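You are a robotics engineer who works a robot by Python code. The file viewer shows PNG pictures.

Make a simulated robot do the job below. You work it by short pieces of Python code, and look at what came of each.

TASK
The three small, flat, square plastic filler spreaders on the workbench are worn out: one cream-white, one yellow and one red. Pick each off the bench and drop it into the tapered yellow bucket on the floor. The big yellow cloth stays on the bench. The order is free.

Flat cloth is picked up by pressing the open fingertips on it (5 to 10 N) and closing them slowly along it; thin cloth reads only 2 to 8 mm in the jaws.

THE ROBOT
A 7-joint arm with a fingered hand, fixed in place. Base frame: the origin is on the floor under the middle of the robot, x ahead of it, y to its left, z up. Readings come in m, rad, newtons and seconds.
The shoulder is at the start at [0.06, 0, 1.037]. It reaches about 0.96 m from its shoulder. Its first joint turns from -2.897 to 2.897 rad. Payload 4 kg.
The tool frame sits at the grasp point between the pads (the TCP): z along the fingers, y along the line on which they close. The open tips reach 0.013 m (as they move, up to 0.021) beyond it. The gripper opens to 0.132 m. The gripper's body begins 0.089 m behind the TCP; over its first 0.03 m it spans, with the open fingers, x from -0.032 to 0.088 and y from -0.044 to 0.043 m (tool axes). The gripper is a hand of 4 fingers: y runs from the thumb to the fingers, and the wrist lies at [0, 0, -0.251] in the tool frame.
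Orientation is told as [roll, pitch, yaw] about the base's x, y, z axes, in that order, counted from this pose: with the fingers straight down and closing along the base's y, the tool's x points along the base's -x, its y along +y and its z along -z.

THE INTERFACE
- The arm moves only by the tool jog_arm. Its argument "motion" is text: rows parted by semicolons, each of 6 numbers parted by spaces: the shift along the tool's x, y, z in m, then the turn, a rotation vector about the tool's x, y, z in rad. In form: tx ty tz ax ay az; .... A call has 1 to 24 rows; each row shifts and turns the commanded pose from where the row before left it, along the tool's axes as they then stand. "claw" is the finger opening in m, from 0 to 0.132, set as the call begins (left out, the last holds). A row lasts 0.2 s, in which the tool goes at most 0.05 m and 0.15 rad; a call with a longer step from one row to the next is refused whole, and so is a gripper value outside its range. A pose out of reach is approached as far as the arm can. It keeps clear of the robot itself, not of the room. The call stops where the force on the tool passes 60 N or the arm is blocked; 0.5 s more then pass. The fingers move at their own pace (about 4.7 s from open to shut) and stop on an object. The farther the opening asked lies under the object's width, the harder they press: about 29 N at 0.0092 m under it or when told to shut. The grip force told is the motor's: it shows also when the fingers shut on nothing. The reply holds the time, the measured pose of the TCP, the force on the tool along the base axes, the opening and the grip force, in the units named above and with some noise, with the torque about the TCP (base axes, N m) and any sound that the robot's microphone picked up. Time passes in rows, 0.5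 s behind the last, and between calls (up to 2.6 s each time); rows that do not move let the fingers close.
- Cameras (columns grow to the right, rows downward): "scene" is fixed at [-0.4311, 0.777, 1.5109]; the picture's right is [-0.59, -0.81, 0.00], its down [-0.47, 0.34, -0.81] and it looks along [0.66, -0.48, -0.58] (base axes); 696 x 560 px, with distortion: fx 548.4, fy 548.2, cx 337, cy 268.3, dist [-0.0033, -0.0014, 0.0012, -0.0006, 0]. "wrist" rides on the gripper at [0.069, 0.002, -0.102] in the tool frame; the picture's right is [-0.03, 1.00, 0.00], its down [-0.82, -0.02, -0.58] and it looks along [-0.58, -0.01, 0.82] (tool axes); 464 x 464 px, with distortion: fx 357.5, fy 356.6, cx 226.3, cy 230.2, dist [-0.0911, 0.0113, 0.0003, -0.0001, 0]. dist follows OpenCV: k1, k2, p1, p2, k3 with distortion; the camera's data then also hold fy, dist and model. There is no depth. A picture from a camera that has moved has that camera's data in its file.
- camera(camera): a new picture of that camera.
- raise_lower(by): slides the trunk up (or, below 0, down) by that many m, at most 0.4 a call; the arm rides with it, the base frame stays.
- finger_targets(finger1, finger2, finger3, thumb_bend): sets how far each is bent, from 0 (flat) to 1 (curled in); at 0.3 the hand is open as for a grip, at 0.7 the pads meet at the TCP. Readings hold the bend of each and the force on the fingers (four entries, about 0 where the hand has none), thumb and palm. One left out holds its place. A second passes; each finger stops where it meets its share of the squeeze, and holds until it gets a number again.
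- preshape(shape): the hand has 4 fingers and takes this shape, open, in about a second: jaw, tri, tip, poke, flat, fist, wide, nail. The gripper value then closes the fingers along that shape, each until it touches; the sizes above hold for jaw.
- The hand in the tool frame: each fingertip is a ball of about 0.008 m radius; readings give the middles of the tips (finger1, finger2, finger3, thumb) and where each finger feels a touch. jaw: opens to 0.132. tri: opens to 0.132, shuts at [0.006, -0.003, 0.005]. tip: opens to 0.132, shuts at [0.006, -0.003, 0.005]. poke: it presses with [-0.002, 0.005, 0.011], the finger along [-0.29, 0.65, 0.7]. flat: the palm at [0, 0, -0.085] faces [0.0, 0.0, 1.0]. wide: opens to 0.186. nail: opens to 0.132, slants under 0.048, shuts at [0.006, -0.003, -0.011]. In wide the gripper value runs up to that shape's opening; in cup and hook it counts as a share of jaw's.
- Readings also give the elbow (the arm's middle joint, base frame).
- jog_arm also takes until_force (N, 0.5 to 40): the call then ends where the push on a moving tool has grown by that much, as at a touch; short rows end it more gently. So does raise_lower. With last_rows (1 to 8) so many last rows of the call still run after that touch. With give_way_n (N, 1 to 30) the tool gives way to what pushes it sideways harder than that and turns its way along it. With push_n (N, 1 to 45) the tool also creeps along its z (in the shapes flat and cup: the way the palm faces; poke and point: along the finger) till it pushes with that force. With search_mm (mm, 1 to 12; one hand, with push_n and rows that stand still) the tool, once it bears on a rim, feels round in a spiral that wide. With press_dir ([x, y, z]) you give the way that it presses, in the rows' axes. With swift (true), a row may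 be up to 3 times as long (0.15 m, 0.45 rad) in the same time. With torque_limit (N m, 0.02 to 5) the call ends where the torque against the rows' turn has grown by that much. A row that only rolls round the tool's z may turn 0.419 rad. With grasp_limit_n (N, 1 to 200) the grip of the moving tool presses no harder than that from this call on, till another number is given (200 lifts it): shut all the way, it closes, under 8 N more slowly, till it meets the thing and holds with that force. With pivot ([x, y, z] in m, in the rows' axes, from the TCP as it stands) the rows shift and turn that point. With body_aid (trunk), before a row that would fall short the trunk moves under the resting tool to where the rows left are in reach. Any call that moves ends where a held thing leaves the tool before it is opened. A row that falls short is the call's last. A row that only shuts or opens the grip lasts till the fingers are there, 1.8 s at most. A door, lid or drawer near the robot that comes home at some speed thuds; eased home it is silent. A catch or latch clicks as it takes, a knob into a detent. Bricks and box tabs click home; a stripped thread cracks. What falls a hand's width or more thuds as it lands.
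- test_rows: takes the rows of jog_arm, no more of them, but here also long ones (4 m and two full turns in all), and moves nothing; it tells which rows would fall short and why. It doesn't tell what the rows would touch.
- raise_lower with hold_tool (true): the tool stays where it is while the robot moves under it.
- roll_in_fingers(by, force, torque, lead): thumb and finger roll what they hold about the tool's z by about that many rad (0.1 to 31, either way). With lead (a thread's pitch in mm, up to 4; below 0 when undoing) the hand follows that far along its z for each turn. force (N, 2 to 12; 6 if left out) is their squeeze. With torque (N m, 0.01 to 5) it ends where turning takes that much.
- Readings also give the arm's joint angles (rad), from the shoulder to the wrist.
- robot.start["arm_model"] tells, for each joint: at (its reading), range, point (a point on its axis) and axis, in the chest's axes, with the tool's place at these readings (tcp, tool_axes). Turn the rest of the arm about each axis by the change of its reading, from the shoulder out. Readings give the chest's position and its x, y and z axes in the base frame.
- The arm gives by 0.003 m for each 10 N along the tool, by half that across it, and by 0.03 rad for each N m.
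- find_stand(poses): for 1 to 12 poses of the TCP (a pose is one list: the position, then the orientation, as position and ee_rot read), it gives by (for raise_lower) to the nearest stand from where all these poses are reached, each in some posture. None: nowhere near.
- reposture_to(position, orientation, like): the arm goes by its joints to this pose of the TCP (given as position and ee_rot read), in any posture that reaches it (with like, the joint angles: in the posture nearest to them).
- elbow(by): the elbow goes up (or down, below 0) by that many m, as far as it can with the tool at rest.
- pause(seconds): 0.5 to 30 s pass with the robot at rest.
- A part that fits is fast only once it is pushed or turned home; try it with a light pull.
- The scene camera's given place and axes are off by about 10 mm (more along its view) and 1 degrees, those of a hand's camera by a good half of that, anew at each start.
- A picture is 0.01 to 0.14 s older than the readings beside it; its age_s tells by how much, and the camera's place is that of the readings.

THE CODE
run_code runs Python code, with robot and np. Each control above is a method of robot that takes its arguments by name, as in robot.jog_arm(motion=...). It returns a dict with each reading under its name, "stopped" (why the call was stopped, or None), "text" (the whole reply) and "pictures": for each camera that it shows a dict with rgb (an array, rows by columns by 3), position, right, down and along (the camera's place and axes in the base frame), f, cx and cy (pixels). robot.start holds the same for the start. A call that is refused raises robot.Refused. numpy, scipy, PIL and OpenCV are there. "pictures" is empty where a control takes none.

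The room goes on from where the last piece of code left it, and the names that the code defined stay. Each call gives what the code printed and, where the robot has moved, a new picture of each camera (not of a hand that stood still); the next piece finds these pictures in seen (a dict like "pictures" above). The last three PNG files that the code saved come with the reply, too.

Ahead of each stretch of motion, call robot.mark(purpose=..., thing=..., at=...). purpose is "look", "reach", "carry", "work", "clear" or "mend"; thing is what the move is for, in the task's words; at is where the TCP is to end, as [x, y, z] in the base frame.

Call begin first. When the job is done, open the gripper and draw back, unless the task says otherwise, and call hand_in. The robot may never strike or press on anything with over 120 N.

Request:
begin()

```text
The code runs in /workdir/runs/start0.
clock: 0.0
position: [0.4663, 0.1904, 1.1176]
ee_rot: [-0.001, 0.0, 0.0]
wrist_force: [1.0, -0.2, -0.5]
moment: [0.03, 0.01, 0.04]
width: 0.1319
grip_force: 0.0
shape: jaw
bend: [0.3, 0.3, 0.3, 0.3]
finger forces: [0.0, 0.1, 0.0, 0.0, 0.0, 0.1]
fingertips: [[0.0178, 0.0741, 0.0044], [-0.0187, 0.0746, 0.0047], [-0.0177, -0.0742, 0.0046], [0.0186, -0.0735, 0.0047]]
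joint angles: [-0.37, 0.216, 0.082, 1.527, -0.017, 1.4, -1.119]
elbow: [0.1661, 0.0456, 1.3912]
trunk travel left (down, up): [-0.482, 0.108]
chest position: [-0.0003, -0.0003, 1.0353]
chest axes: [[1.0, 0.0002, -0.0002], [-0.0002, 1.0, -0.0001], [0.0002, 0.0001, 1.0]]
at 0 s; pictures: scene, wrist
```

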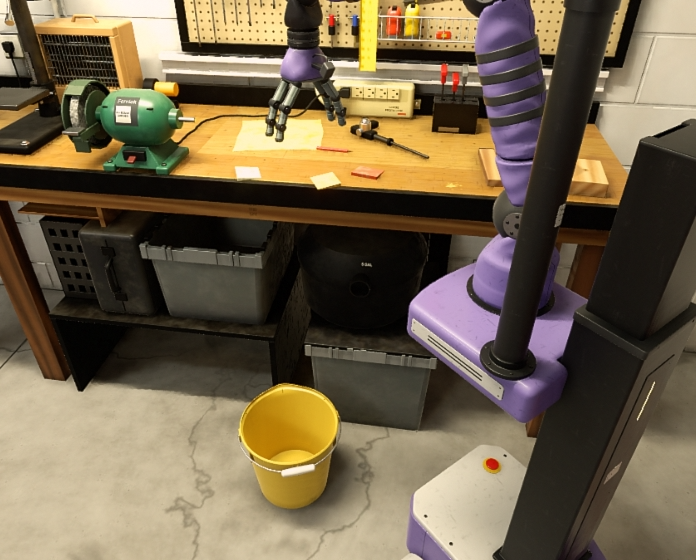

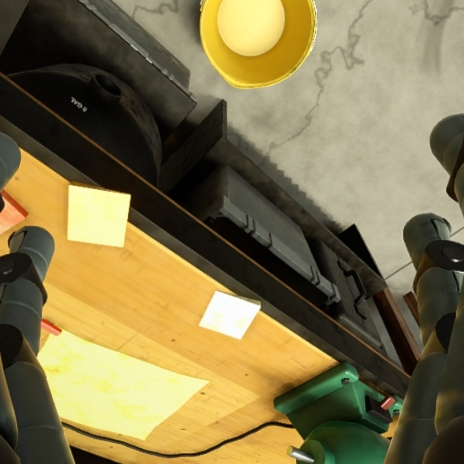

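```python
import cv2
from PIL import Image
s=robot.start
print(s.keys())
for k,v in s['pictures'].items():
    print(k,{a:b for a,b in v.items() if a!='rgb'})
print(s['arm_model'])
sc=s['pictures']['scene']; wr=s['pictures']['wrist']
Image.fromarray(sc['rgb']).crop((210,100,450,230)).resize((1440,780),Image.BICUBIC).save('a.png')
Image.fromarray(wr['rgb']).resize((1392,1392),Image.BICUBIC).save('b.png')
```

```text
dict_keys(['stopped', 'text', 'clock', 'position', 'ee_rot', 'wrist_force', 'moment', 'width', 'grip_force', 'shape', 'bend', 'finger forces', 'fingertips', 'joint angles', 'elbow', 'trunk travel left (down, up)', 'chest position', 'chest axes', 'pictures', 'arm_model'])
scene {'position': array([-0.4311,  0.777 ,  1.5109]), 'right': array([-0.5891, -0.808 ,  0.    ]), 'down': array([-0.4689,  0.3419, -0.8144]), 'along': array([ 0.658 , -0.4798, -0.5803]), 'f': 548.4, 'cx': 337.0, 'cy': 268.3, 'fy': 548.2, 'dist': array([-0.0033, -0.0014,  0.0012, -0.0006,  0.    ]), 'model': 'radial', 'age_s': 0.075}
wrist {'position': array([0.397 , 0.1908, 1.2194]), 'right': array([2.560e-02, 9.997e-01, 5.000e-04]), 'down': array([ 0.8169, -0.0212,  0.5764]), 'along': array([ 0.5763, -0.0143, -0.8171]), 'f': 357.5, 'cx': 226.3, 'cy': 230.2, 'fy': 356.6, 'dist': array([-0.0911,  0.0113,  0.0003, -0.0001,  0.    ]), 'model': 'radial', 'age_s': 0.03}
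{'at': [-0.37001, 0.21712, 0.08133, 1.52629, -0.0178, 1.39888, -1.11841], 'range': [[-2.86234, 2.86234], [-1.46608, 2.05949], [-2.56563, 2.56563], [0.03491, 2.56563], [-2.86234, 2.86234], [-2.00713, 2.00713], [-3.00197, 3.00197]], 'point': [[0.0599, -0.0001, -0.1654], [0.0598, -0.0001, 0.0002], [0.0821, 0.0086, 0.1085], [0.1669, 0.0447, 0.3531], [0.2667, 0.0925, 0.372], [0.4658, 0.1892, 0.3336], [0.4658, 0.1892, 0.2636]], 'axis': [[0.0002, 0.0001, -1.0], [-0.3616, 0.9323, 0.0], [0.2006, 0.0778, 0.9766], [-0.4344, 0.9006, 0.0175], [0.8862, 0.4307, -0.1709], [-0.4371, 0.8994, 0.0], [0.0001, 0.0001, -1.0]], 'slides': [False, False, False, False, False, False, False], 'tcp': [0.4658, 0.1893, 0.0823], 'tool_axes': [[-1.0, -0.0001, -0.0001], [-0.0001, 1.0, 0.0001], [0.0001, 0.0001, -1.0]]}
at 0 s; pictures: a.png, b.png
```

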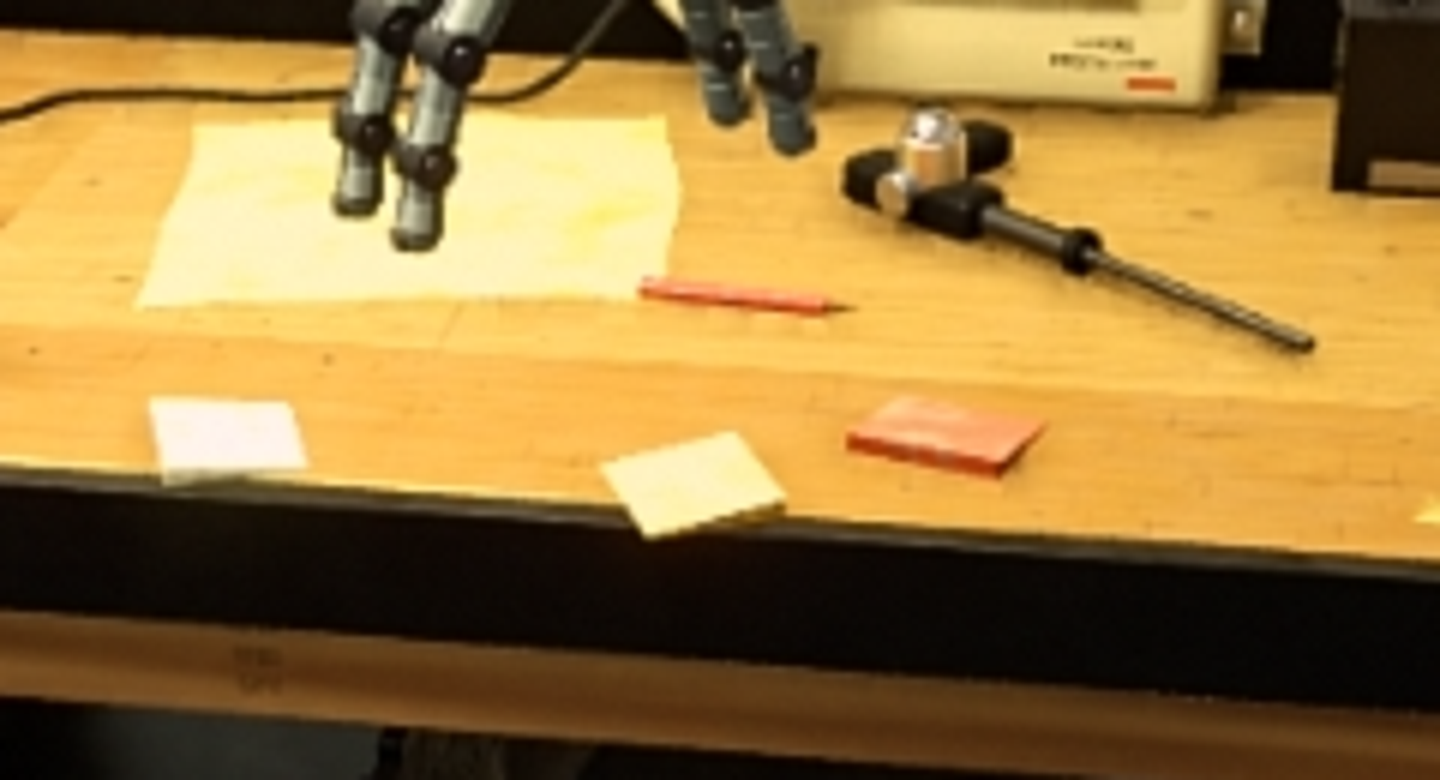

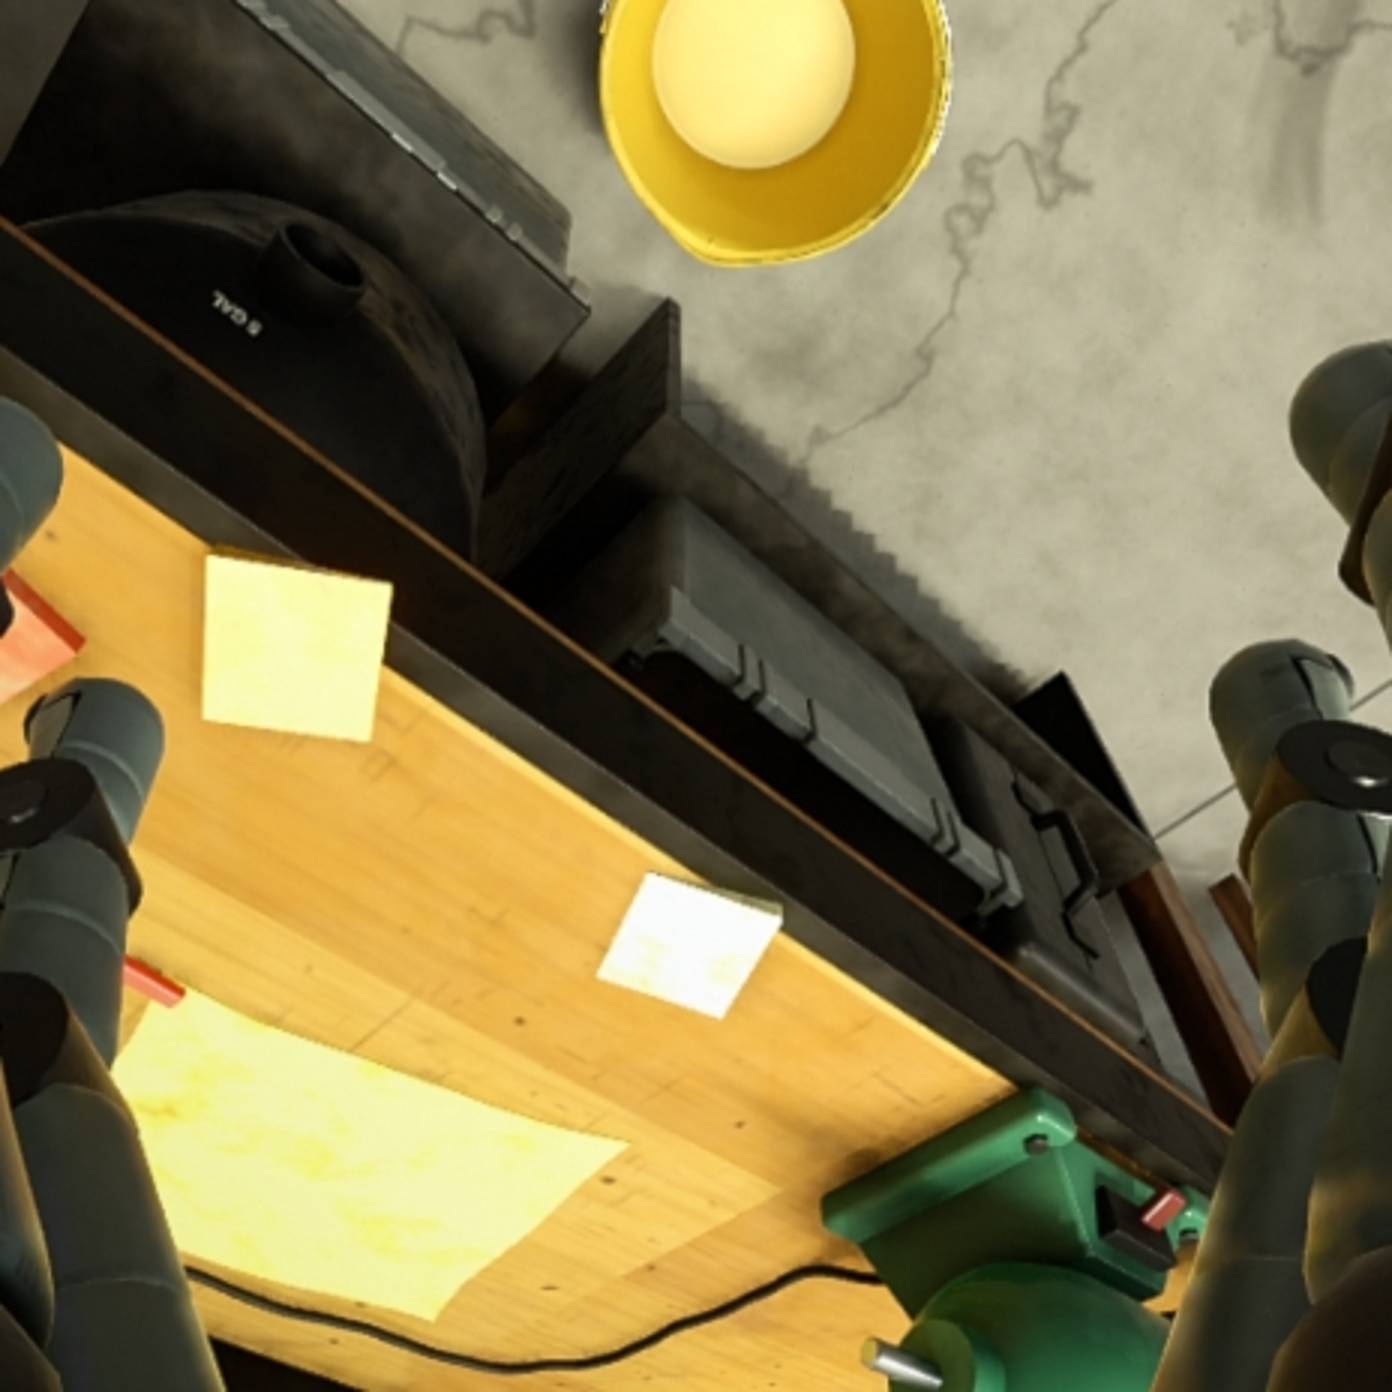

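```python
def ray(c,u,v):
    K=np.array([[c['f'],0,c['cx']],[0,c['fy'],c['cy']],[0,0,1.]])
    p=cv2.undistortPoints(np.array([[[u,v]]],float),K,np.array(c['dist']))[0,0]
    d=p[0]*np.array(c['right'])+p[1]*np.array(c['down'])+np.array(c['along'])
    return np.array(c['position']),d/np.linalg.norm(d)
def proj(c,P):
    K=np.array([[c['f'],0,c['cx']],[0,c['fy'],c['cy']],[0,0,1.]])
    R=np.array([c['right'],c['down'],c['along']])
    q=(np.atleast_2d(P)-c['position'])@R.T
    return cv2.projectPoints(q,np.zeros(3),np.zeros(3),K,np.array(c['dist']))[0][:,0]
def tri(rs):
    A=np.zeros((3,3));b=np.zeros(3)
    for o,d in rs:
        M=np.eye(3)-np.outer(d,d);A+=M;b+=M@o
    P=np.linalg.solve(A,b)
    return P,[np.linalg.norm(np.cross(P-o,d)) for o,d in rs]
def onz(c,u,v,z):
    o,d=ray(c,u,v);return o+d*(z-o[2])/d[2]
S=lambda u,v:(210+(u+.5)/6-.5,100+(v+.5)/6-.5)
W=lambda u,v:((u+.5)/3-.5,(v+.5)/3-.5)
np.set_printoptions(precision=4,suppress=True)
pairs={'y':[((645,537),(391,584)),((787,497),(207,556)),((735,431),(202,718)),((600,466),(370,742))],
'w':[((163,471),(781,914)),((306,466),(648,872)),((289,402),(597,975)),((150,399),(722,1018))],
'r':[((848,432),(78,652))],'cloth':[((136,307),(630,1142)),((194,124),(435,1322))]}
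for k,v in pairs.items():
    Ps=[]
    for a,b in v:
        P,e=tri([ray(sc,*S(*a)),ray(wr,*W(*b))]);Ps.append(P);print(k,P,np.round(e,4))
    Ps=np.array(Ps);print(Ps.mean(0),np.linalg.norm(Ps-np.roll(Ps,1,0),axis=1))
for z in (0.88,0.9,0.92):
    print([onz(sc,*S(*a),z) for a in [(848,432),(903,396),(1046,421),(1000,463)]])
Image.fromarray(sc['rgb']).crop((210,360,370,520)).resize((960,960),Image.BICUBIC).save('a.png')
```

```text
y [0.5927 0.0843 0.8744] [0.0065 0.0065]
y [0.5719 0.025  0.8857] [0.0073 0.0073]
y [ 0.649  -0.0026  0.8779] [0.0066 0.0066]
y [0.6701 0.0579 0.8685] [0.0044 0.0044]
[0.6209 0.0411 0.8766] [0.082  0.0638 0.0823 0.0648]
w [0.7618 0.2276 0.8798] [0.0003 0.0003]
w [0.7423 0.1682 0.8721] [0.0007 0.0007]
w [0.8139 0.1386 0.8688] [0.0014 0.0014]
w [0.8305 0.1996 0.8818] [0.0025 0.0025]
[0.7871 0.1835 0.8756] [0.0742 0.0631 0.0776 0.0646]
r [ 0.6109 -0.0372  0.8843] [0.0078 0.0078]
[ 0.6109 -0.0372  0.8843] [0.]
cloth [0.9511 0.1468 0.8724] [0.0046 0.0046]
cloth [ 1.1805 -0.0049  0.8678] [0.0104 0.0104]
[1.0658 0.071  0.8701] [0.275 0.275]
[array([ 0.618 , -0.0334,  0.88  ]), array([ 0.6329, -0.0758,  0.88  ]), array([ 0.5753, -0.111 ,  0.88  ]), array([ 0.5549, -0.0679,  0.88  ])]
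[array([ 0.5847, -0.0077,  0.9   ]), array([ 0.5992, -0.0488,  0.9   ]), array([ 0.5434, -0.0828,  0.9   ]), array([ 0.5236, -0.0411,  0.9   ])]
[array([0.5514, 0.018 , 0.92  ]), array([ 0.5655, -0.0217,  0.92  ]), array([ 0.5115, -0.0547,  0.92  ]), array([ 0.4924, -0.0143,  0.92  ])]
at 0 s; pictures: a.png
```

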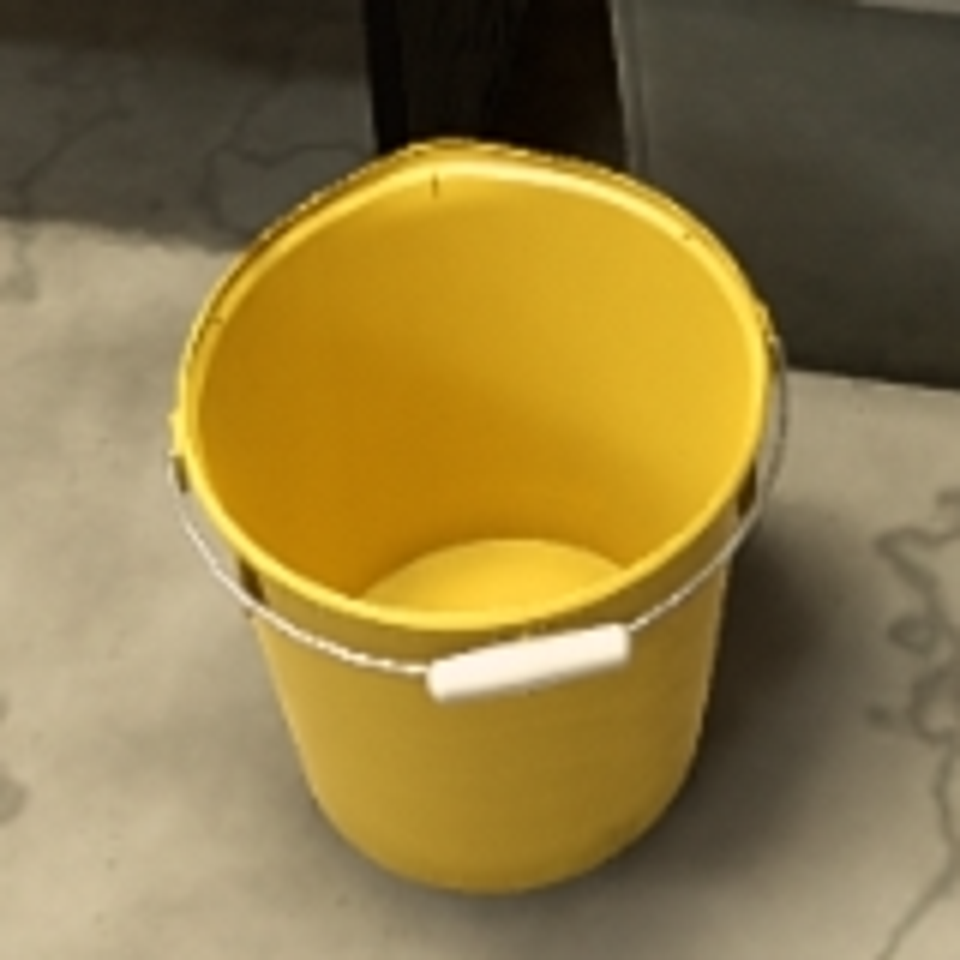

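```python
def avg(cam,n=8):
    ims=[]
    for i in range(n):
        r=robot.camera(camera=cam); c=r['pictures'][cam]; ims.append(c['rgb'].astype(float))
    c=dict(c); c['rgb']=np.clip(np.mean(ims,0),0,255).astype(np.uint8); return c,r
sc0,r=avg('scene'); wr0,r=avg('wrist'); print(r['text'])
def crop(c,box,k,name):
    Image.fromarray(c['rgb']).crop(box).resize(((box[2]-box[0])*k,(box[3]-box[1])*k),Image.BICUBIC).save(name)
crop(sc0,(225,150,395,205),9,'a.png')
crop(wr0,(0,160,280,350),5,'b.png')
for k in 'yw':
    Ps=np.array([onz(wr,*W(*b),0.876) for a,b in pairs[k]]);print(k,Ps,np.linalg.norm(Ps-np.roll(Ps,1,0),axis=1))
    Ps=np.array([onz(sc,*S(*a),0.876) for a,b in pairs[k]]);print(k,Ps,np.linalg.norm(Ps-np.roll(Ps,1,0),axis=1))
B=lambda u,v:(210+(u+.5)/6-.5,360+(v+.5)/6-.5)
print('spout',tri([ray(sc,*B(437,185)),ray(wr,*W(710,242))]))
for z in (0.24,0.27,0.3):
    P=np.array([onz(sc,*B(*p),z) for p in [(182,400),(215,520),(330,605),(480,628),(620,595),(735,500),(772,380),(730,250),(620,175)]])
    A=np.c_[2*P[:,:2],np.ones(len(P))];x=np.linalg.lstsq(A,(P[:,:2]**2).sum(1),rcond=None)[0];print(z,x[:2],np.sqrt(x[2]+x[0]**2+x[1]**2))
    P=np.array([onz(wr,*W(*p),z) for p in [(612,0),(601,80),(620,160),(800,258),(880,215),(935,140),(947,70),(937,0)]])
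    A=np.c_[2*P[:,:2],np.ones(len(P))];x=np.linalg.lstsq(A,(P[:,:2]**2).sum(1),rcond=None)[0];print(z,x[:2],np.sqrt(x[2]+x[0]**2+x[1]**2))
print(onz(wr,*W(754,62),0.01))
```

```text
taken
y [[ 0.5878  0.0796  0.876 ]
 [ 0.5738  0.0133  0.876 ]
 [ 0.6473 -0.0096  0.876 ]
 [ 0.6612  0.0576  0.876 ]] [0.0766 0.0678 0.077  0.0686]
y [[0.5945 0.0908 0.876 ]
 [0.5893 0.021  0.876 ]
 [0.6549 0.0013 0.876 ]
 [0.661  0.0689 0.876 ]] [0.0701 0.07   0.0685 0.0679]
w [[0.7664 0.2282 0.876 ]
 [0.7375 0.168  0.876 ]
 [0.807  0.1402 0.876 ]
 [0.8418 0.2009 0.876 ]] [0.0803 0.0667 0.0749 0.0699]
w [[0.7684 0.2243 0.876 ]
 [0.7362 0.172  0.876 ]
 [0.7974 0.1459 0.876 ]
 [0.8371 0.1949 0.876 ]] [0.0747 0.0615 0.0665 0.0631]
spout (array([0.6184, 0.2171, 0.2008]), [np.float64(0.005045599879065758), np.float64(0.005045599879065687)])
0.24 [0.4769 0.2831] 0.1406067787678117
0.24 [0.4809 0.2661] 0.1420341391958728
0.27 [0.4555 0.2947] 0.13728771089226377
0.27 [0.4784 0.2638] 0.137683491681194
0.3 [0.4341 0.3064] 0.13396864301671635
0.3 [0.4758 0.2615] 0.13333284416651592
[0.4807 0.2634 0.01  ]
at 0 s; pictures: a.png, b.png
```

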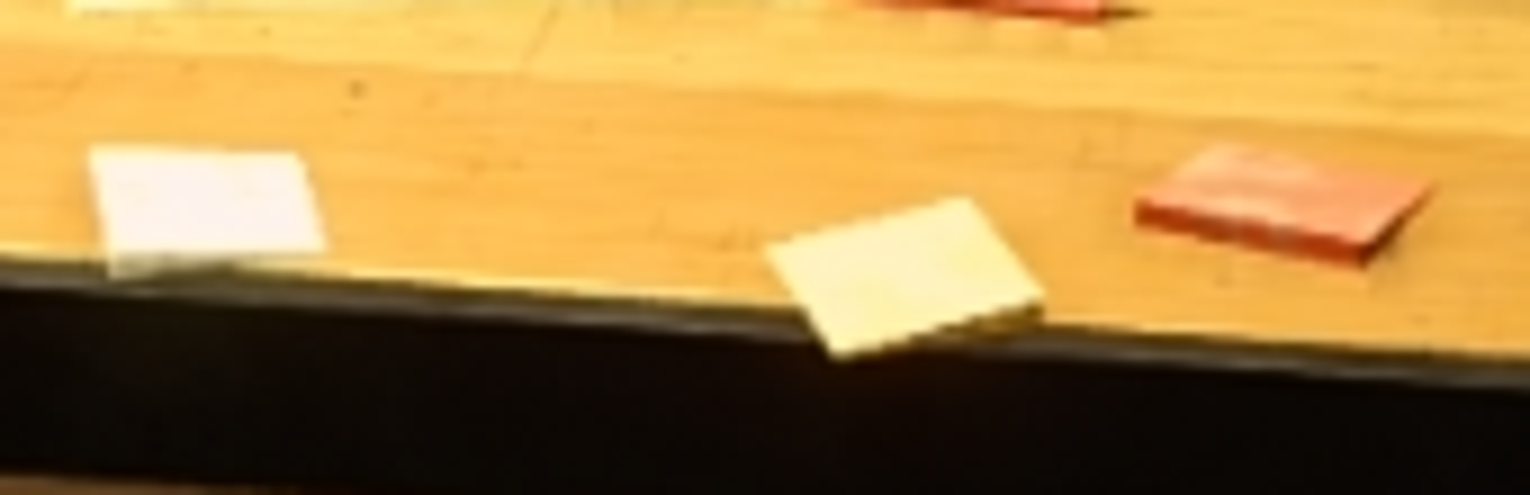

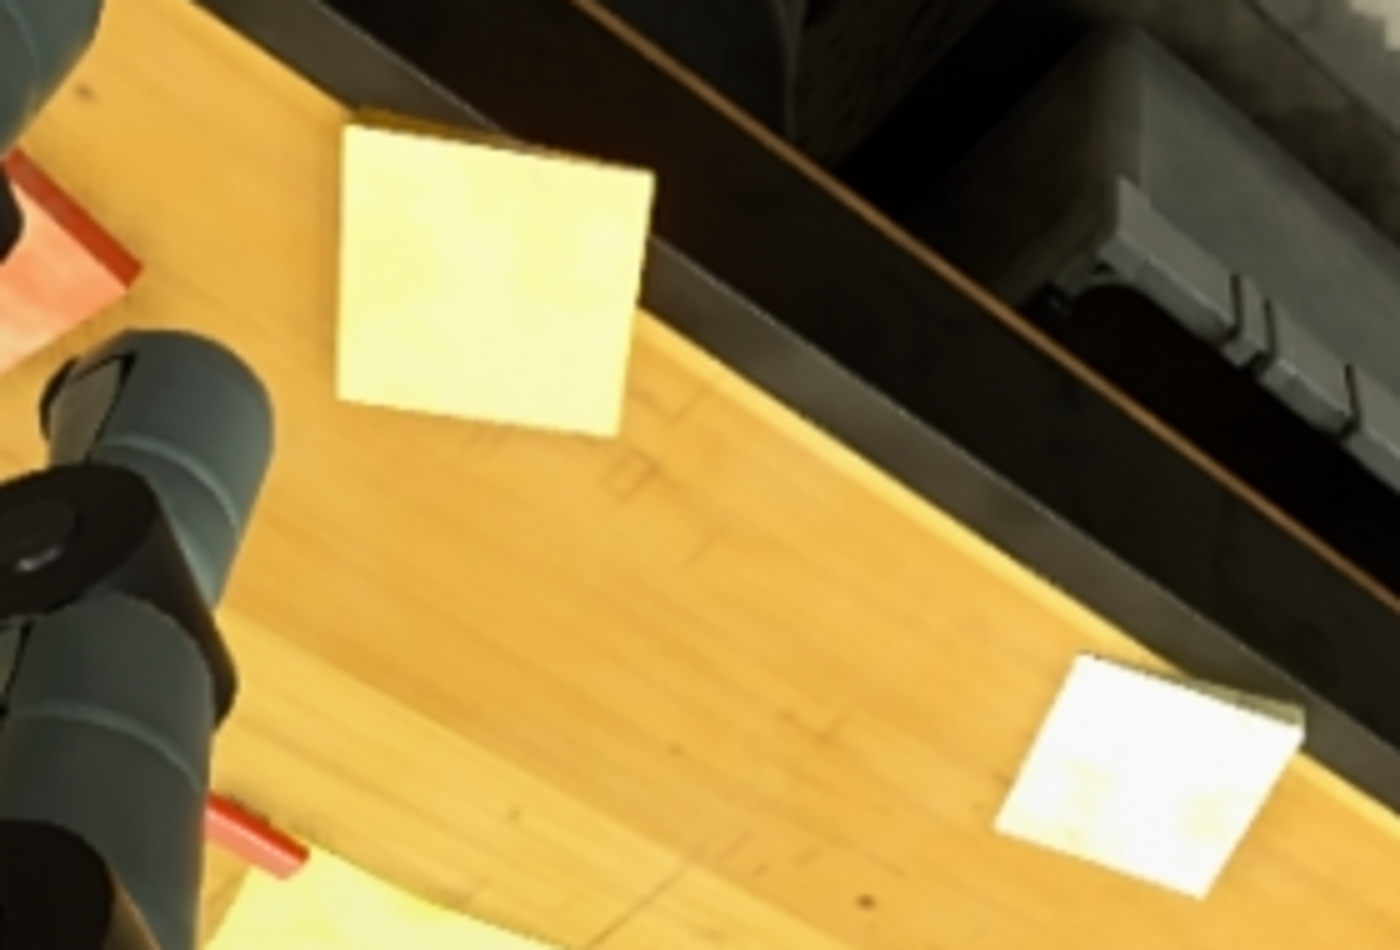

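```python
from scipy.spatial.transform import Rotation as Ro, Slerp
R0=np.diag([-1.,1,-1])
def Rof(e): return Ro.from_euler('xyz',e).as_matrix()@R0
last=robot.start
def rows_from(poses,st=None):
    st=st or last
    p=np.array(st['position']);R=Rof(st['ee_rot']);out=[]
    for q,Q in poses:
        out.append(np.r_[R.T@(np.array(q)-p),Ro.from_matrix(R.T@Q).as_rotvec()]);p=np.array(q);R=Q
    return out
def txt(rows): return '; '.join(' '.join('%.5f'%x for x in r) for r in rows)
def path(way,e,n=None,st=None,step=0.046,turn=0.135,rr=(0,1),smooth=3):
    st=st or last
    P=np.array([st['position']]+[list(w) for w in way],float)
    for _ in range(smooth):
        if len(P)<3: break
        N=[P[0]]
        for i in range(len(P)-1):
            if i>0:N.append(.75*P[i]+.25*P[i+1])
            if i<len(P)-2:N.append(.25*P[i]+.75*P[i+1])
        P=np.array(N+[P[-1]])
    L=np.r_[0,np.cumsum(np.linalg.norm(np.diff(P,axis=0),axis=1))]
    sl=Slerp([0,1],Ro.from_matrix([Rof(st['ee_rot']),Rof(e)]))
    for m in range(n or 1,80):
        w=np.ones(m)
        if m>=5: w[0]=w[-1]=.4;w[1]=w[-2]=.75
        t=np.cumsum(w)/w.sum()
        poses=[([np.interp(x*L[-1],L,P[:,k]) for k in range(3)],sl(np.clip((x-rr[0])/(rr[1]-rr[0]),0,1)).as_matrix()) for x in t]
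        rows=np.array(rows_from(poses,st))
        if np.linalg.norm(rows[:,:3],axis=1).max()<=step and np.linalg.norm(rows[:,3:],axis=1).max()<=turn: return list(rows)
def show(r):
    for k in ['stopped','clock','position','ee_rot','wrist_force','width','grip_force','bend','finger forces','fingertips','joint angles']: print(k,r.get(k))
def jog(rows,**kw):
    global last
    last=robot.jog_arm(motion=txt(rows),**kw);print(last['text']);return last
d=np.radians
print(robot.find_stand(poses=[[0.589,-0.076,0.89,0,0,d(-61)],[0.615,0.02,0.89,0,0,d(-107)],[0.795,0.2,0.89,0,0,d(-111)],[0.795,0.2,0.97,0,0,d(-111)],[0.48,0.265,0.30,0,0,d(-90)]])['text'])
for p in ([0.795,0.2,0.89,0,0,d(-111)],[0.795,0.2,0.95,0,0,d(-111)],[0.48,0.265,0.30,0,0,d(-90)],[0.48,0.265,0.36,0,0,d(-90)]):
    print(p,robot.find_stand(poses=[p])['text'])
    print(robot.test_rows(motion=txt(rows_from([(p[:3],Rof(p[3:]))])))['text'])
rows=path([[0.589,-0.076,0.97]],[0,0,d(-61)]);print(len(rows),robot.test_rows(motion=txt(rows))['text'])
```

```text
by: None
[0.795, 0.2, 0.89, 0, 0, np.float64(-1.9373154697137058)] by: None
would fall short: row 1 (row 1: the arm is stretched; short by 0.094 m and 0.454 rad; no clear posture reaches the last pose from here; it does with the tool turned by [0.209, -0.471, 0.0] rad about the base axes; with body_aid the robot looks for a place from which the rows are in reach)
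fingertips at the last pose, as now bent (base frame): [[0.87, 0.189, 0.886], [0.857, 0.156, 0.886], [0.719, 0.209, 0.886], [0.732, 0.242, 0.886]]
[0.795, 0.2, 0.95, 0, 0, np.float64(-1.9373154697137058)] by: None
would fall short: row 1 (row 1: the arm is stretched; short by 0.103 m and 0.541 rad; no clear posture reaches the last pose from here; it does with the tool turned by [0.209, -0.471, 0.0] rad about the base axes; with body_aid the robot looks for a place from which the rows are in reach)
fingertips at the last pose, as now bent (base frame): [[0.87, 0.189, 0.946], [0.857, 0.156, 0.946], [0.719, 0.209, 0.946], [0.732, 0.242, 0.946]]
[0.48, 0.265, 0.3, 0, 0, np.float64(-1.5707963267948966)] by: -0.3
every row is in reach
fingertips at the last pose, as now bent (base frame): [[0.554, 0.283, 0.296], [0.554, 0.247, 0.296], [0.406, 0.247, 0.296], [0.406, 0.283, 0.296]]
[0.48, 0.265, 0.36, 0, 0, np.float64(-1.5707963267948966)] by: -0.2
every row is in reach
fingertips at the last pose, as now bent (base frame): [[0.554, 0.283, 0.356], [0.554, 0.247, 0.356], [0.406, 0.247, 0.356], [0.406, 0.283, 0.356]]
10 every row is in reach
fingertips at the last pose, as now bent (base frame): [[0.645, -0.025, 0.966], [0.662, -0.057, 0.966], [0.533, -0.129, 0.966], [0.515, -0.097, 0.966]]
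at 0 s; pictures: scene, wrist
```

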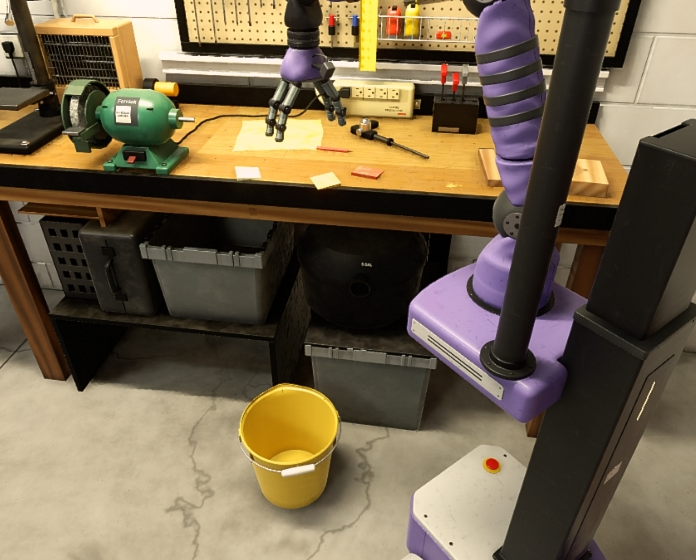

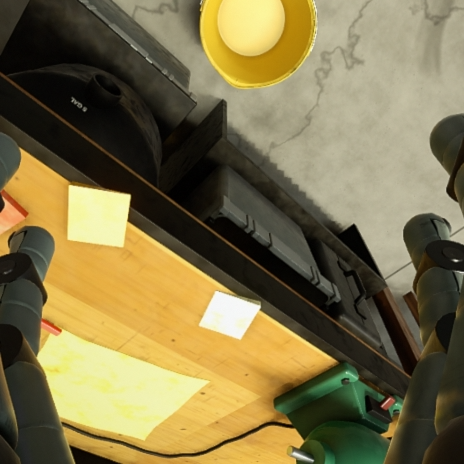

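```python
robot.mark(purpose='reach',thing='red filler spreader',at=[0.589,-0.076,0.96])
last=robot.preshape(shape='tip');print(last['text'])
r1=jog(path([[0.589,-0.076,0.96]],[0,0,d(-61)]),claw=0.095)
```

```text
clock: 0.9
position: [0.4663, 0.1904, 1.1176]
ee_rot: [-0.001, 0.0, 0.0]
wrist_force: [-0.3, 0.1, -0.2]
moment: [0.0, 0.0, 0.04]
width: 0.1319
grip_force: 0.0
shape: tip
bend: [0.3, 0.3, 0.3, 0.3]
finger forces: [0.0, 0.1, 0.0, 0.0, 0.1, 0.1]
fingertips: [[0.0178, 0.0741, 0.0044], [-0.0187, 0.0746, 0.0047], [-0.0177, -0.0742, 0.0046], [0.0186, -0.0735, 0.0047]]
joint angles: [-0.37, 0.216, 0.082, 1.527, -0.017, 1.4, -1.119]
elbow: [0.1661, 0.0456, 1.3912]
trunk travel left (down, up): [-0.482, 0.108]
chest position: [-0.0003, -0.0003, 1.0353]
chest axes: [[1.0, 0.0002, -0.0002], [-0.0002, 1.0, -0.0001], [0.0002, 0.0001, 1.0]]
clock: 3.5
position: [0.5894, -0.0768, 0.9612]
ee_rot: [0.0, 0.0, -1.063]
wrist_force: [-0.2, -0.3, -0.2]
moment: [-0.02, -0.01, -0.02]
width: 0.0924
grip_force: 0.1
shape: tip
bend: [0.41, 0.41, 0.41, 0.43]
finger forces: [0.0, 0.1, 0.0, 0.0, 0.1, 0.1]
fingertips: [[0.0176, 0.0558, 0.0056], [-0.018, 0.0542, 0.0049], [-0.0181, -0.0548, 0.0052], [0.0182, -0.0543, 0.0052]]
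joint angles: [0.0, 0.555, -0.211, 1.504, 0.124, 1.098, -0.745]
elbow: [0.2852, -0.0062, 1.332]
joints allow a turn about the tool's z of: [4.363, -3.142]
trunk travel left (down, up): [-0.482, 0.108]
chest position: [-0.0003, -0.0004, 1.0353]
chest axes: [[1.0, 0.0002, -0.0002], [-0.0002, 1.0, 0.0], [0.0002, 0.0, 1.0]]
at 4 s; pictures: scene, wrist
```

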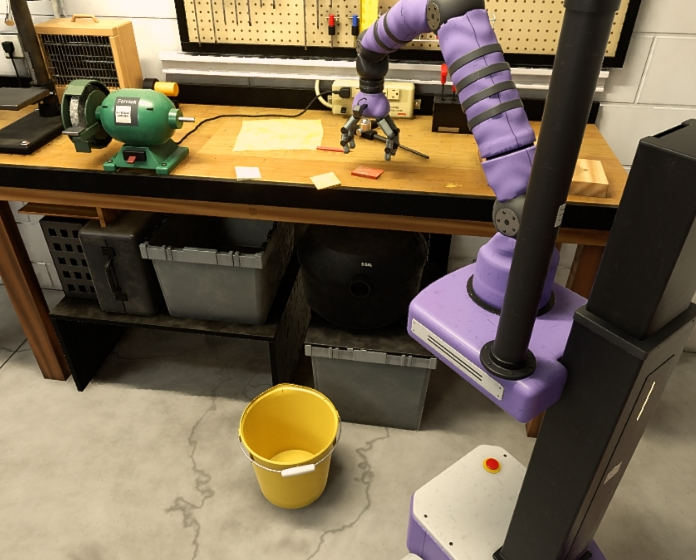

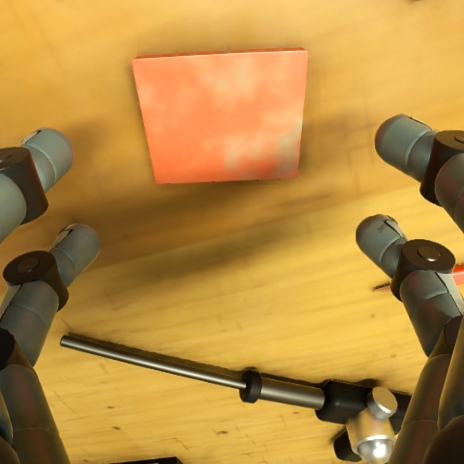

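```python
sc1,_=avg('scene'); wr1,_=avg('wrist')
crop(wr1,(0,0,464,464),3,'a.png')
crop(wr1,(110,30,330,200),6,'b.png')
crop(sc1,(300,105,440,195),10,'c.png')
for z in (0.865,0.875,0.885,0.895):
    P=np.array([onz(wr1,*p,z-dz) for p,dz in [((133,60),0),((308,51),0),((297,178),.008),((156,183),.008)]]);print(z,P,np.linalg.norm(P-np.roll(P,1,0),axis=1))
def tipsw(r): return np.array(r['position'])+np.array(r['fingertips'])@Rof(r['ee_rot']).T
print(proj(wr1,tipsw(r1))*3+1, (proj(sc1,tipsw(r1))-[300,105])*10+4.5)
```

```text
0.865 [[ 0.5292 -0.0666  0.865 ]
 [ 0.6066 -0.0214  0.865 ]
 [ 0.6452 -0.0874  0.857 ]
 [ 0.5668 -0.1325  0.857 ]] [0.0763 0.0896 0.0768 0.0905]
0.875 [[ 0.5307 -0.0641  0.875 ]
 [ 0.6041 -0.0211  0.875 ]
 [ 0.6409 -0.0839  0.867 ]
 [ 0.5663 -0.1269  0.867 ]] [0.0726 0.0851 0.0732 0.0861]
0.885 [[ 0.5322 -0.0615  0.885 ]
 [ 0.6017 -0.0209  0.885 ]
 [ 0.6366 -0.0805  0.877 ]
 [ 0.5659 -0.1212  0.877 ]] [0.069  0.0805 0.0695 0.0816]
0.895 [[ 0.5336 -0.059   0.895 ]
 [ 0.5992 -0.0206  0.895 ]
 [ 0.6324 -0.077   0.887 ]
 [ 0.5655 -0.1155  0.887 ]] [0.0654 0.076  0.0659 0.0772]
[[1186.7385  500.9228]
 [1110.4098  758.4675]
 [ 263.3449  773.4477]
 [ 188.0282  520.0011]] [[493.5381 384.4087]
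 [554.0021 334.3813]
 [946.7071 404.746 ]
 [895.2076 456.5585]]
at 4 s; pictures: a.png, b.png, c.png
```

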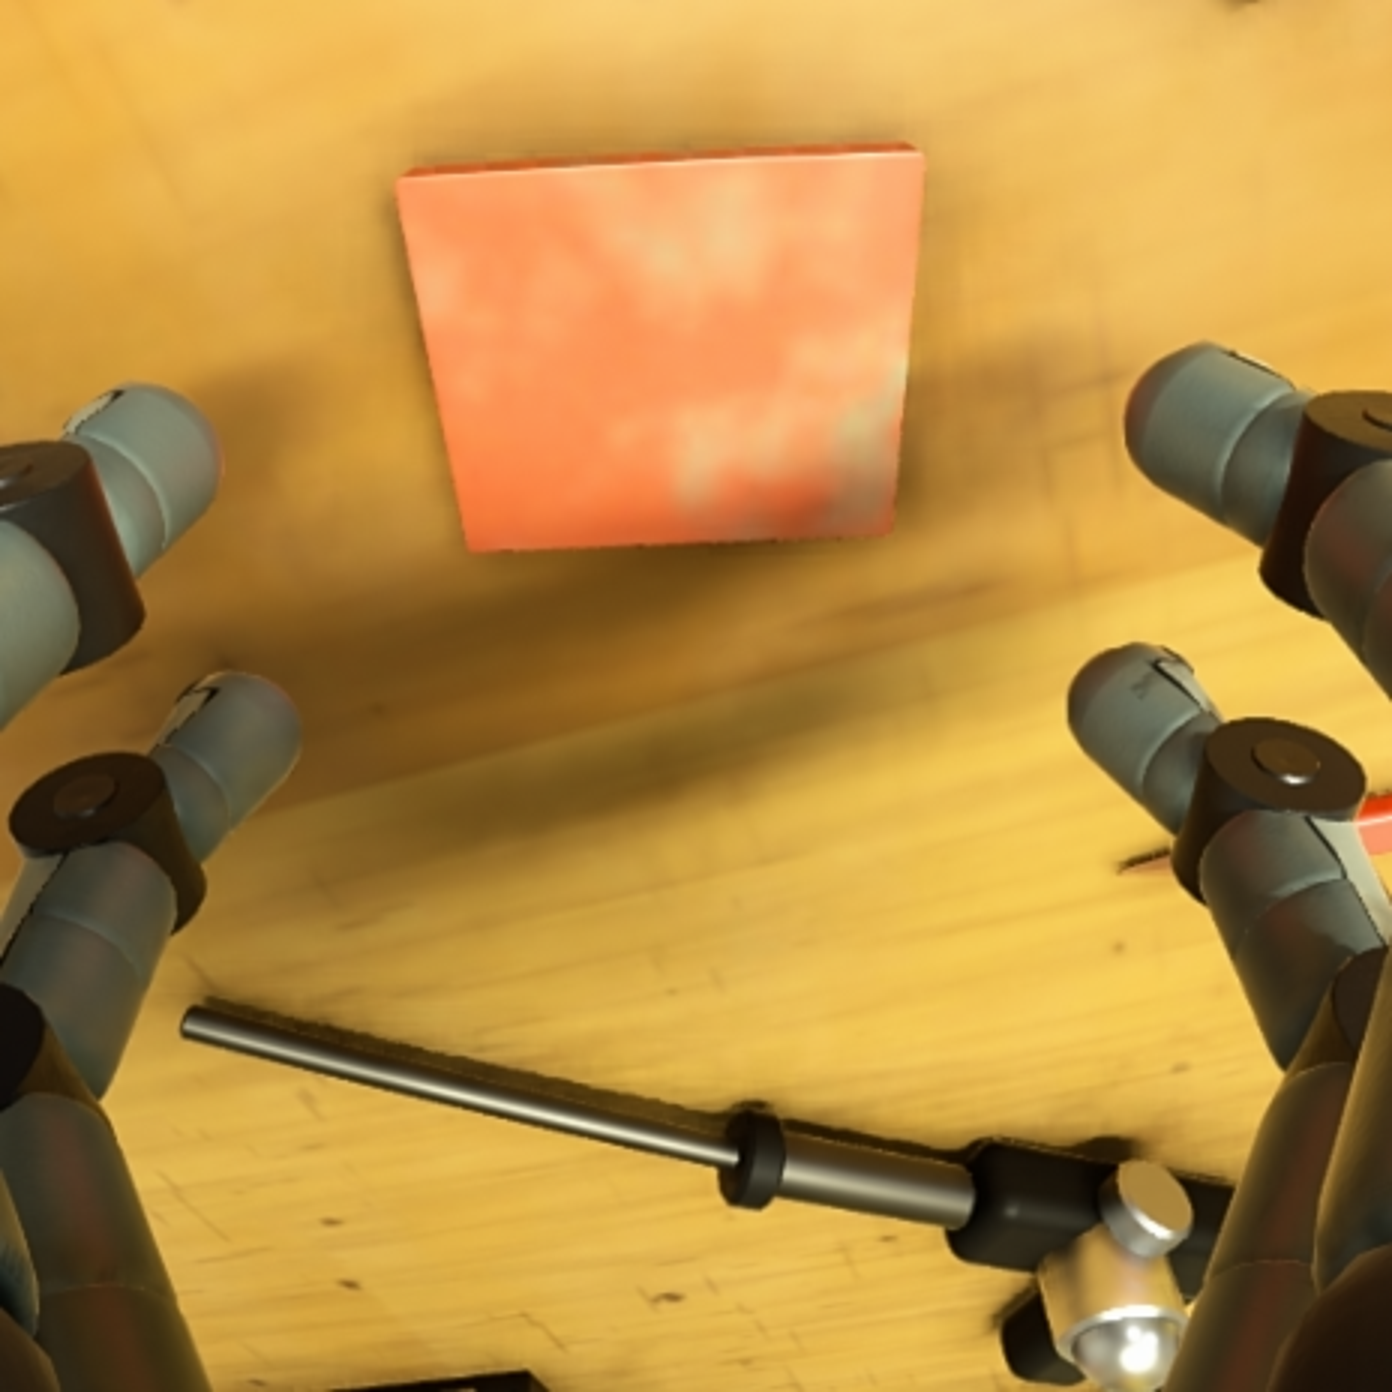

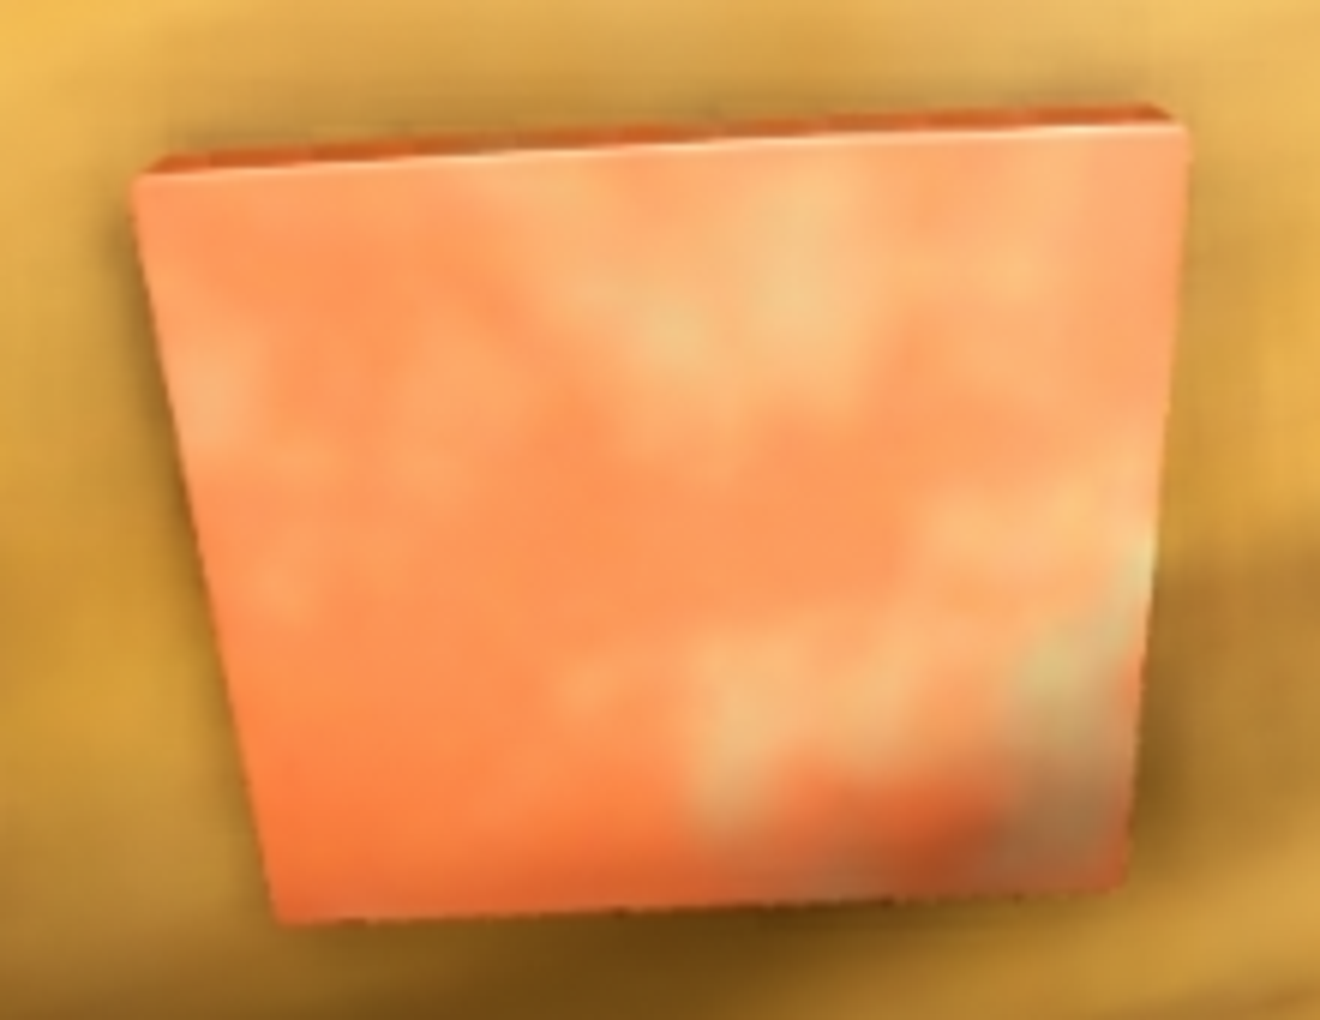

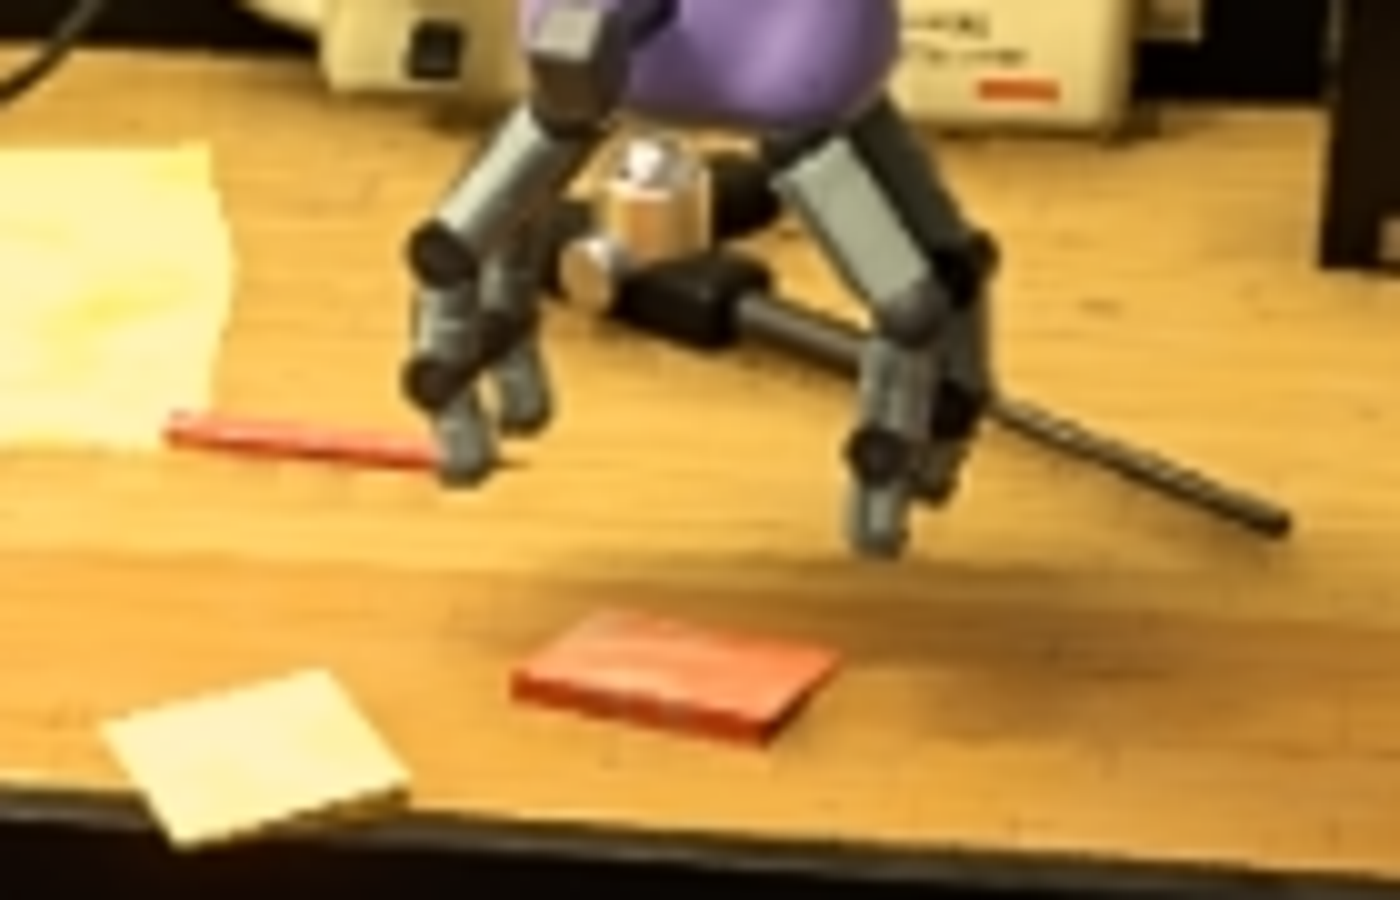

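```python
from scipy.optimize import least_squares
def C(x0,y0,k): return lambda u,v:(x0+(u+.5)/k-.5,y0+(v+.5)/k-.5)
S9=C(225,150,9);S10=C(300,105,10);W5=C(0,160,5);W6=C(110,30,6)
views={'s':sc0,'w0':wr0,'w1':wr1}
def corr(c,x):
    c=dict(c);R=np.array([c['right'],c['down'],c['along']]).T
    U,_,V=np.linalg.svd(R);R=U@V
    c['position']=np.array(c['position'])+R@x[:3]
    R=R@Ro.from_rotvec(x[3:6]).as_matrix();c['right'],c['down'],c['along']=R.T;return c
known=[]
T0=tipsw(robot.start);T1=tipsw(r1)
for P,p in zip(T0,[(416,230),(355,197),(725,105),(792,135)]):known.append(('s',P,S(*p),.8))
for P,p in zip(T1,[(465,457),(522,405),(925,472),(878,528)]):known.append(('s',P,S10(*p),.8))
for P,p in zip(T0,[(1370,420),(1275,705),(100,742),(-15,470)]):known.append(('w0',P,W(*p),3))
for P,p in zip(T1,[(1205,423),(1130,707),(238,735),(145,460)]):known.append(('w1',P,W(*p),2.5))
# landmarks: name -> (obs, height above the bench or None)
LM={
'rA':([('s',S10(512,672)),('w1',W6(1190,128)),('w0',W5(128,288))],None),
'rAb':([('s',S10(512,697)),('w1',W6(1155,103)),('w0',W5(143,265))],0),
'rB':([('s',S10(770,717)),('w1',W6(133,182))],None),
'rBb':([('s',S10(768,745)),('w1',W6(165,155))],0),
'rC':([('s',S10(845,650)),('w1',W6(278,922))],.0015),
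'rD':([('s',S10(600,608)),('w1',W6(1125,888))],.0015),
'yA':([('s',S9(1045,296)),('w0',W5(345,124))],None),
'yB':([('s',S9(966,196)),('w0',W5(337,398))],None),
'yC':([('s',S9(763,248)),('w0',W5(616,437))],.0015),
'yD':([('s',S9(835,358)),('w0',W5(654,174))],.0015),
'wA':([('s',S9(110,257)),('w0',W5(1305,730))],None),
'wB':([('s',S9(88,146)),('w0',W5(1204,899))],None),
'wC':([('s',S9(298,153)),('w0',W5(994,827))],.0015),
'wD':([('s',S9(328,250)),('w0',W5(1080,654))],.0015),
'k1':([('s',S9(356,88)),('w0',W5(866,902))],0),
'k2':([('s',S(33,351)),('w0',W(739,1124))],0),
'c1':([('s',S(136,307)),('w0',W(630,1142))],.001),
'c2':([('s',S(194,124)),('w0',W(435,1322))],.001),
'pen':([('s',S10(530,463)),('w1',W(1120,868))],None),
'rod':([('s',S10(1285,523)),('w1',W(188,1022))],None),
'spout':([('s',B(437,185)),('w0',W(710,242))],None)}
def solve():
    global X,LP,ZB
    names=list(LM)
    x0=np.r_[np.zeros(12),0.87,np.concatenate([tri([ray(views[v],*p) for v,p in LM[n][0]])[0] for n in names])]
    def f(x):
        cs={k:corr(c,x[:6] if k=='s' else x[6:12]) for k,c in views.items()}
        r=[x[:3]/[.01,.01,.02],x[3:6]/d(1),x[6:9]/[.006,.006,.01],x[9:12]/d(.6)]
        for v,P,p,sg in known:r.append((proj(cs[v],P)[0]-p)/sg)
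        for i,n in enumerate(names):
            P=x[13+3*i:16+3*i]
            for v,p in LM[n][0]:r.append((proj(cs[v],P)[0]-p)/(.6 if v=='s' else .8))
            if LM[n][1] is not None:r.append([(P[2]-x[12]-LM[n][1])/.001])
        return np.concatenate(r)
    o=least_squares(f,x0,loss='soft_l1',x_scale=.01);X=o.x;ZB=X[12]
    sd=np.sqrt(np.diag(np.linalg.inv(o.jac.T@o.jac)))
    print('cost',o.cost,len(o.fun),X[:13],sd[:13]);LP={n:X[13+3*i:16+3*i] for i,n in enumerate(names)}
    for n in names:print(n,LP[n])
    return o
o=solve();print(o.fun[12:44].round(1))
for k in 'ryw':
    P=np.array([LP[k+c] for c in 'ABCD']);print(k,np.linalg.norm(P-np.roll(P,-1,0),axis=1))
```

```text
cost 8.773228047658224 144 [ 0.0098  0.0038  0.0094  0.0162 -0.003   0.003   0.0014  0.0059  0.0069
 -0.0028 -0.0021  0.009   0.8995] [0.0044 0.0047 0.0066 0.0035 0.0032 0.0037 0.0006 0.0007 0.0007 0.0045
 0.0032 0.0037 0.0016]
rA [ 0.6016 -0.028   0.9067]
rAb [ 0.6004 -0.0279  0.8994]
rB [ 0.5409 -0.0626  0.9073]
rBb [ 0.5411 -0.062   0.8995]
rC [ 0.57   -0.1138  0.9011]
rD [ 0.631  -0.0792  0.9009]
yA [0.5635 0.0324 0.9087]
yB [0.6309 0.0105 0.9079]
yC [0.6492 0.0681 0.9009]
yD [0.5818 0.0896 0.9007]
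wA [0.7453 0.2249 0.9058]
wB [0.8075 0.1987 0.9098]
wC [0.7856 0.1426 0.901 ]
wD [0.721  0.1691 0.9011]
k1 [0.8191 0.1036 0.8995]
k2 [0.9087 0.2069 0.8994]
c1 [0.9214 0.1487 0.9007]
c2 [1.1347 0.0059 0.9006]
pen [ 0.7145 -0.1203  0.9037]
rod [ 0.5539 -0.2555  0.9067]
spout [0.6182 0.2146 0.2401]
[-0.2 -0.   0.2  0.2  0.7  0.1 -0.7  0.1  0.4 -0.4  0.9 -0.1 -0.3  0.1
 -0.9 -0.5  0.6  1.2  1.1  0.2 -0.4 -0.5  0.7 -0.  -0.1  0.2 -0.7 -0.1
 -0.5 -0.6  0.3 -0.6]
r [0.0699 0.0592 0.0701 0.0594]
y [0.0709 0.0608 0.0708 0.0606]
w [0.0676 0.0609 0.0698 0.061 ]
at 4 s; pictures: none, as the robot has not moved
```

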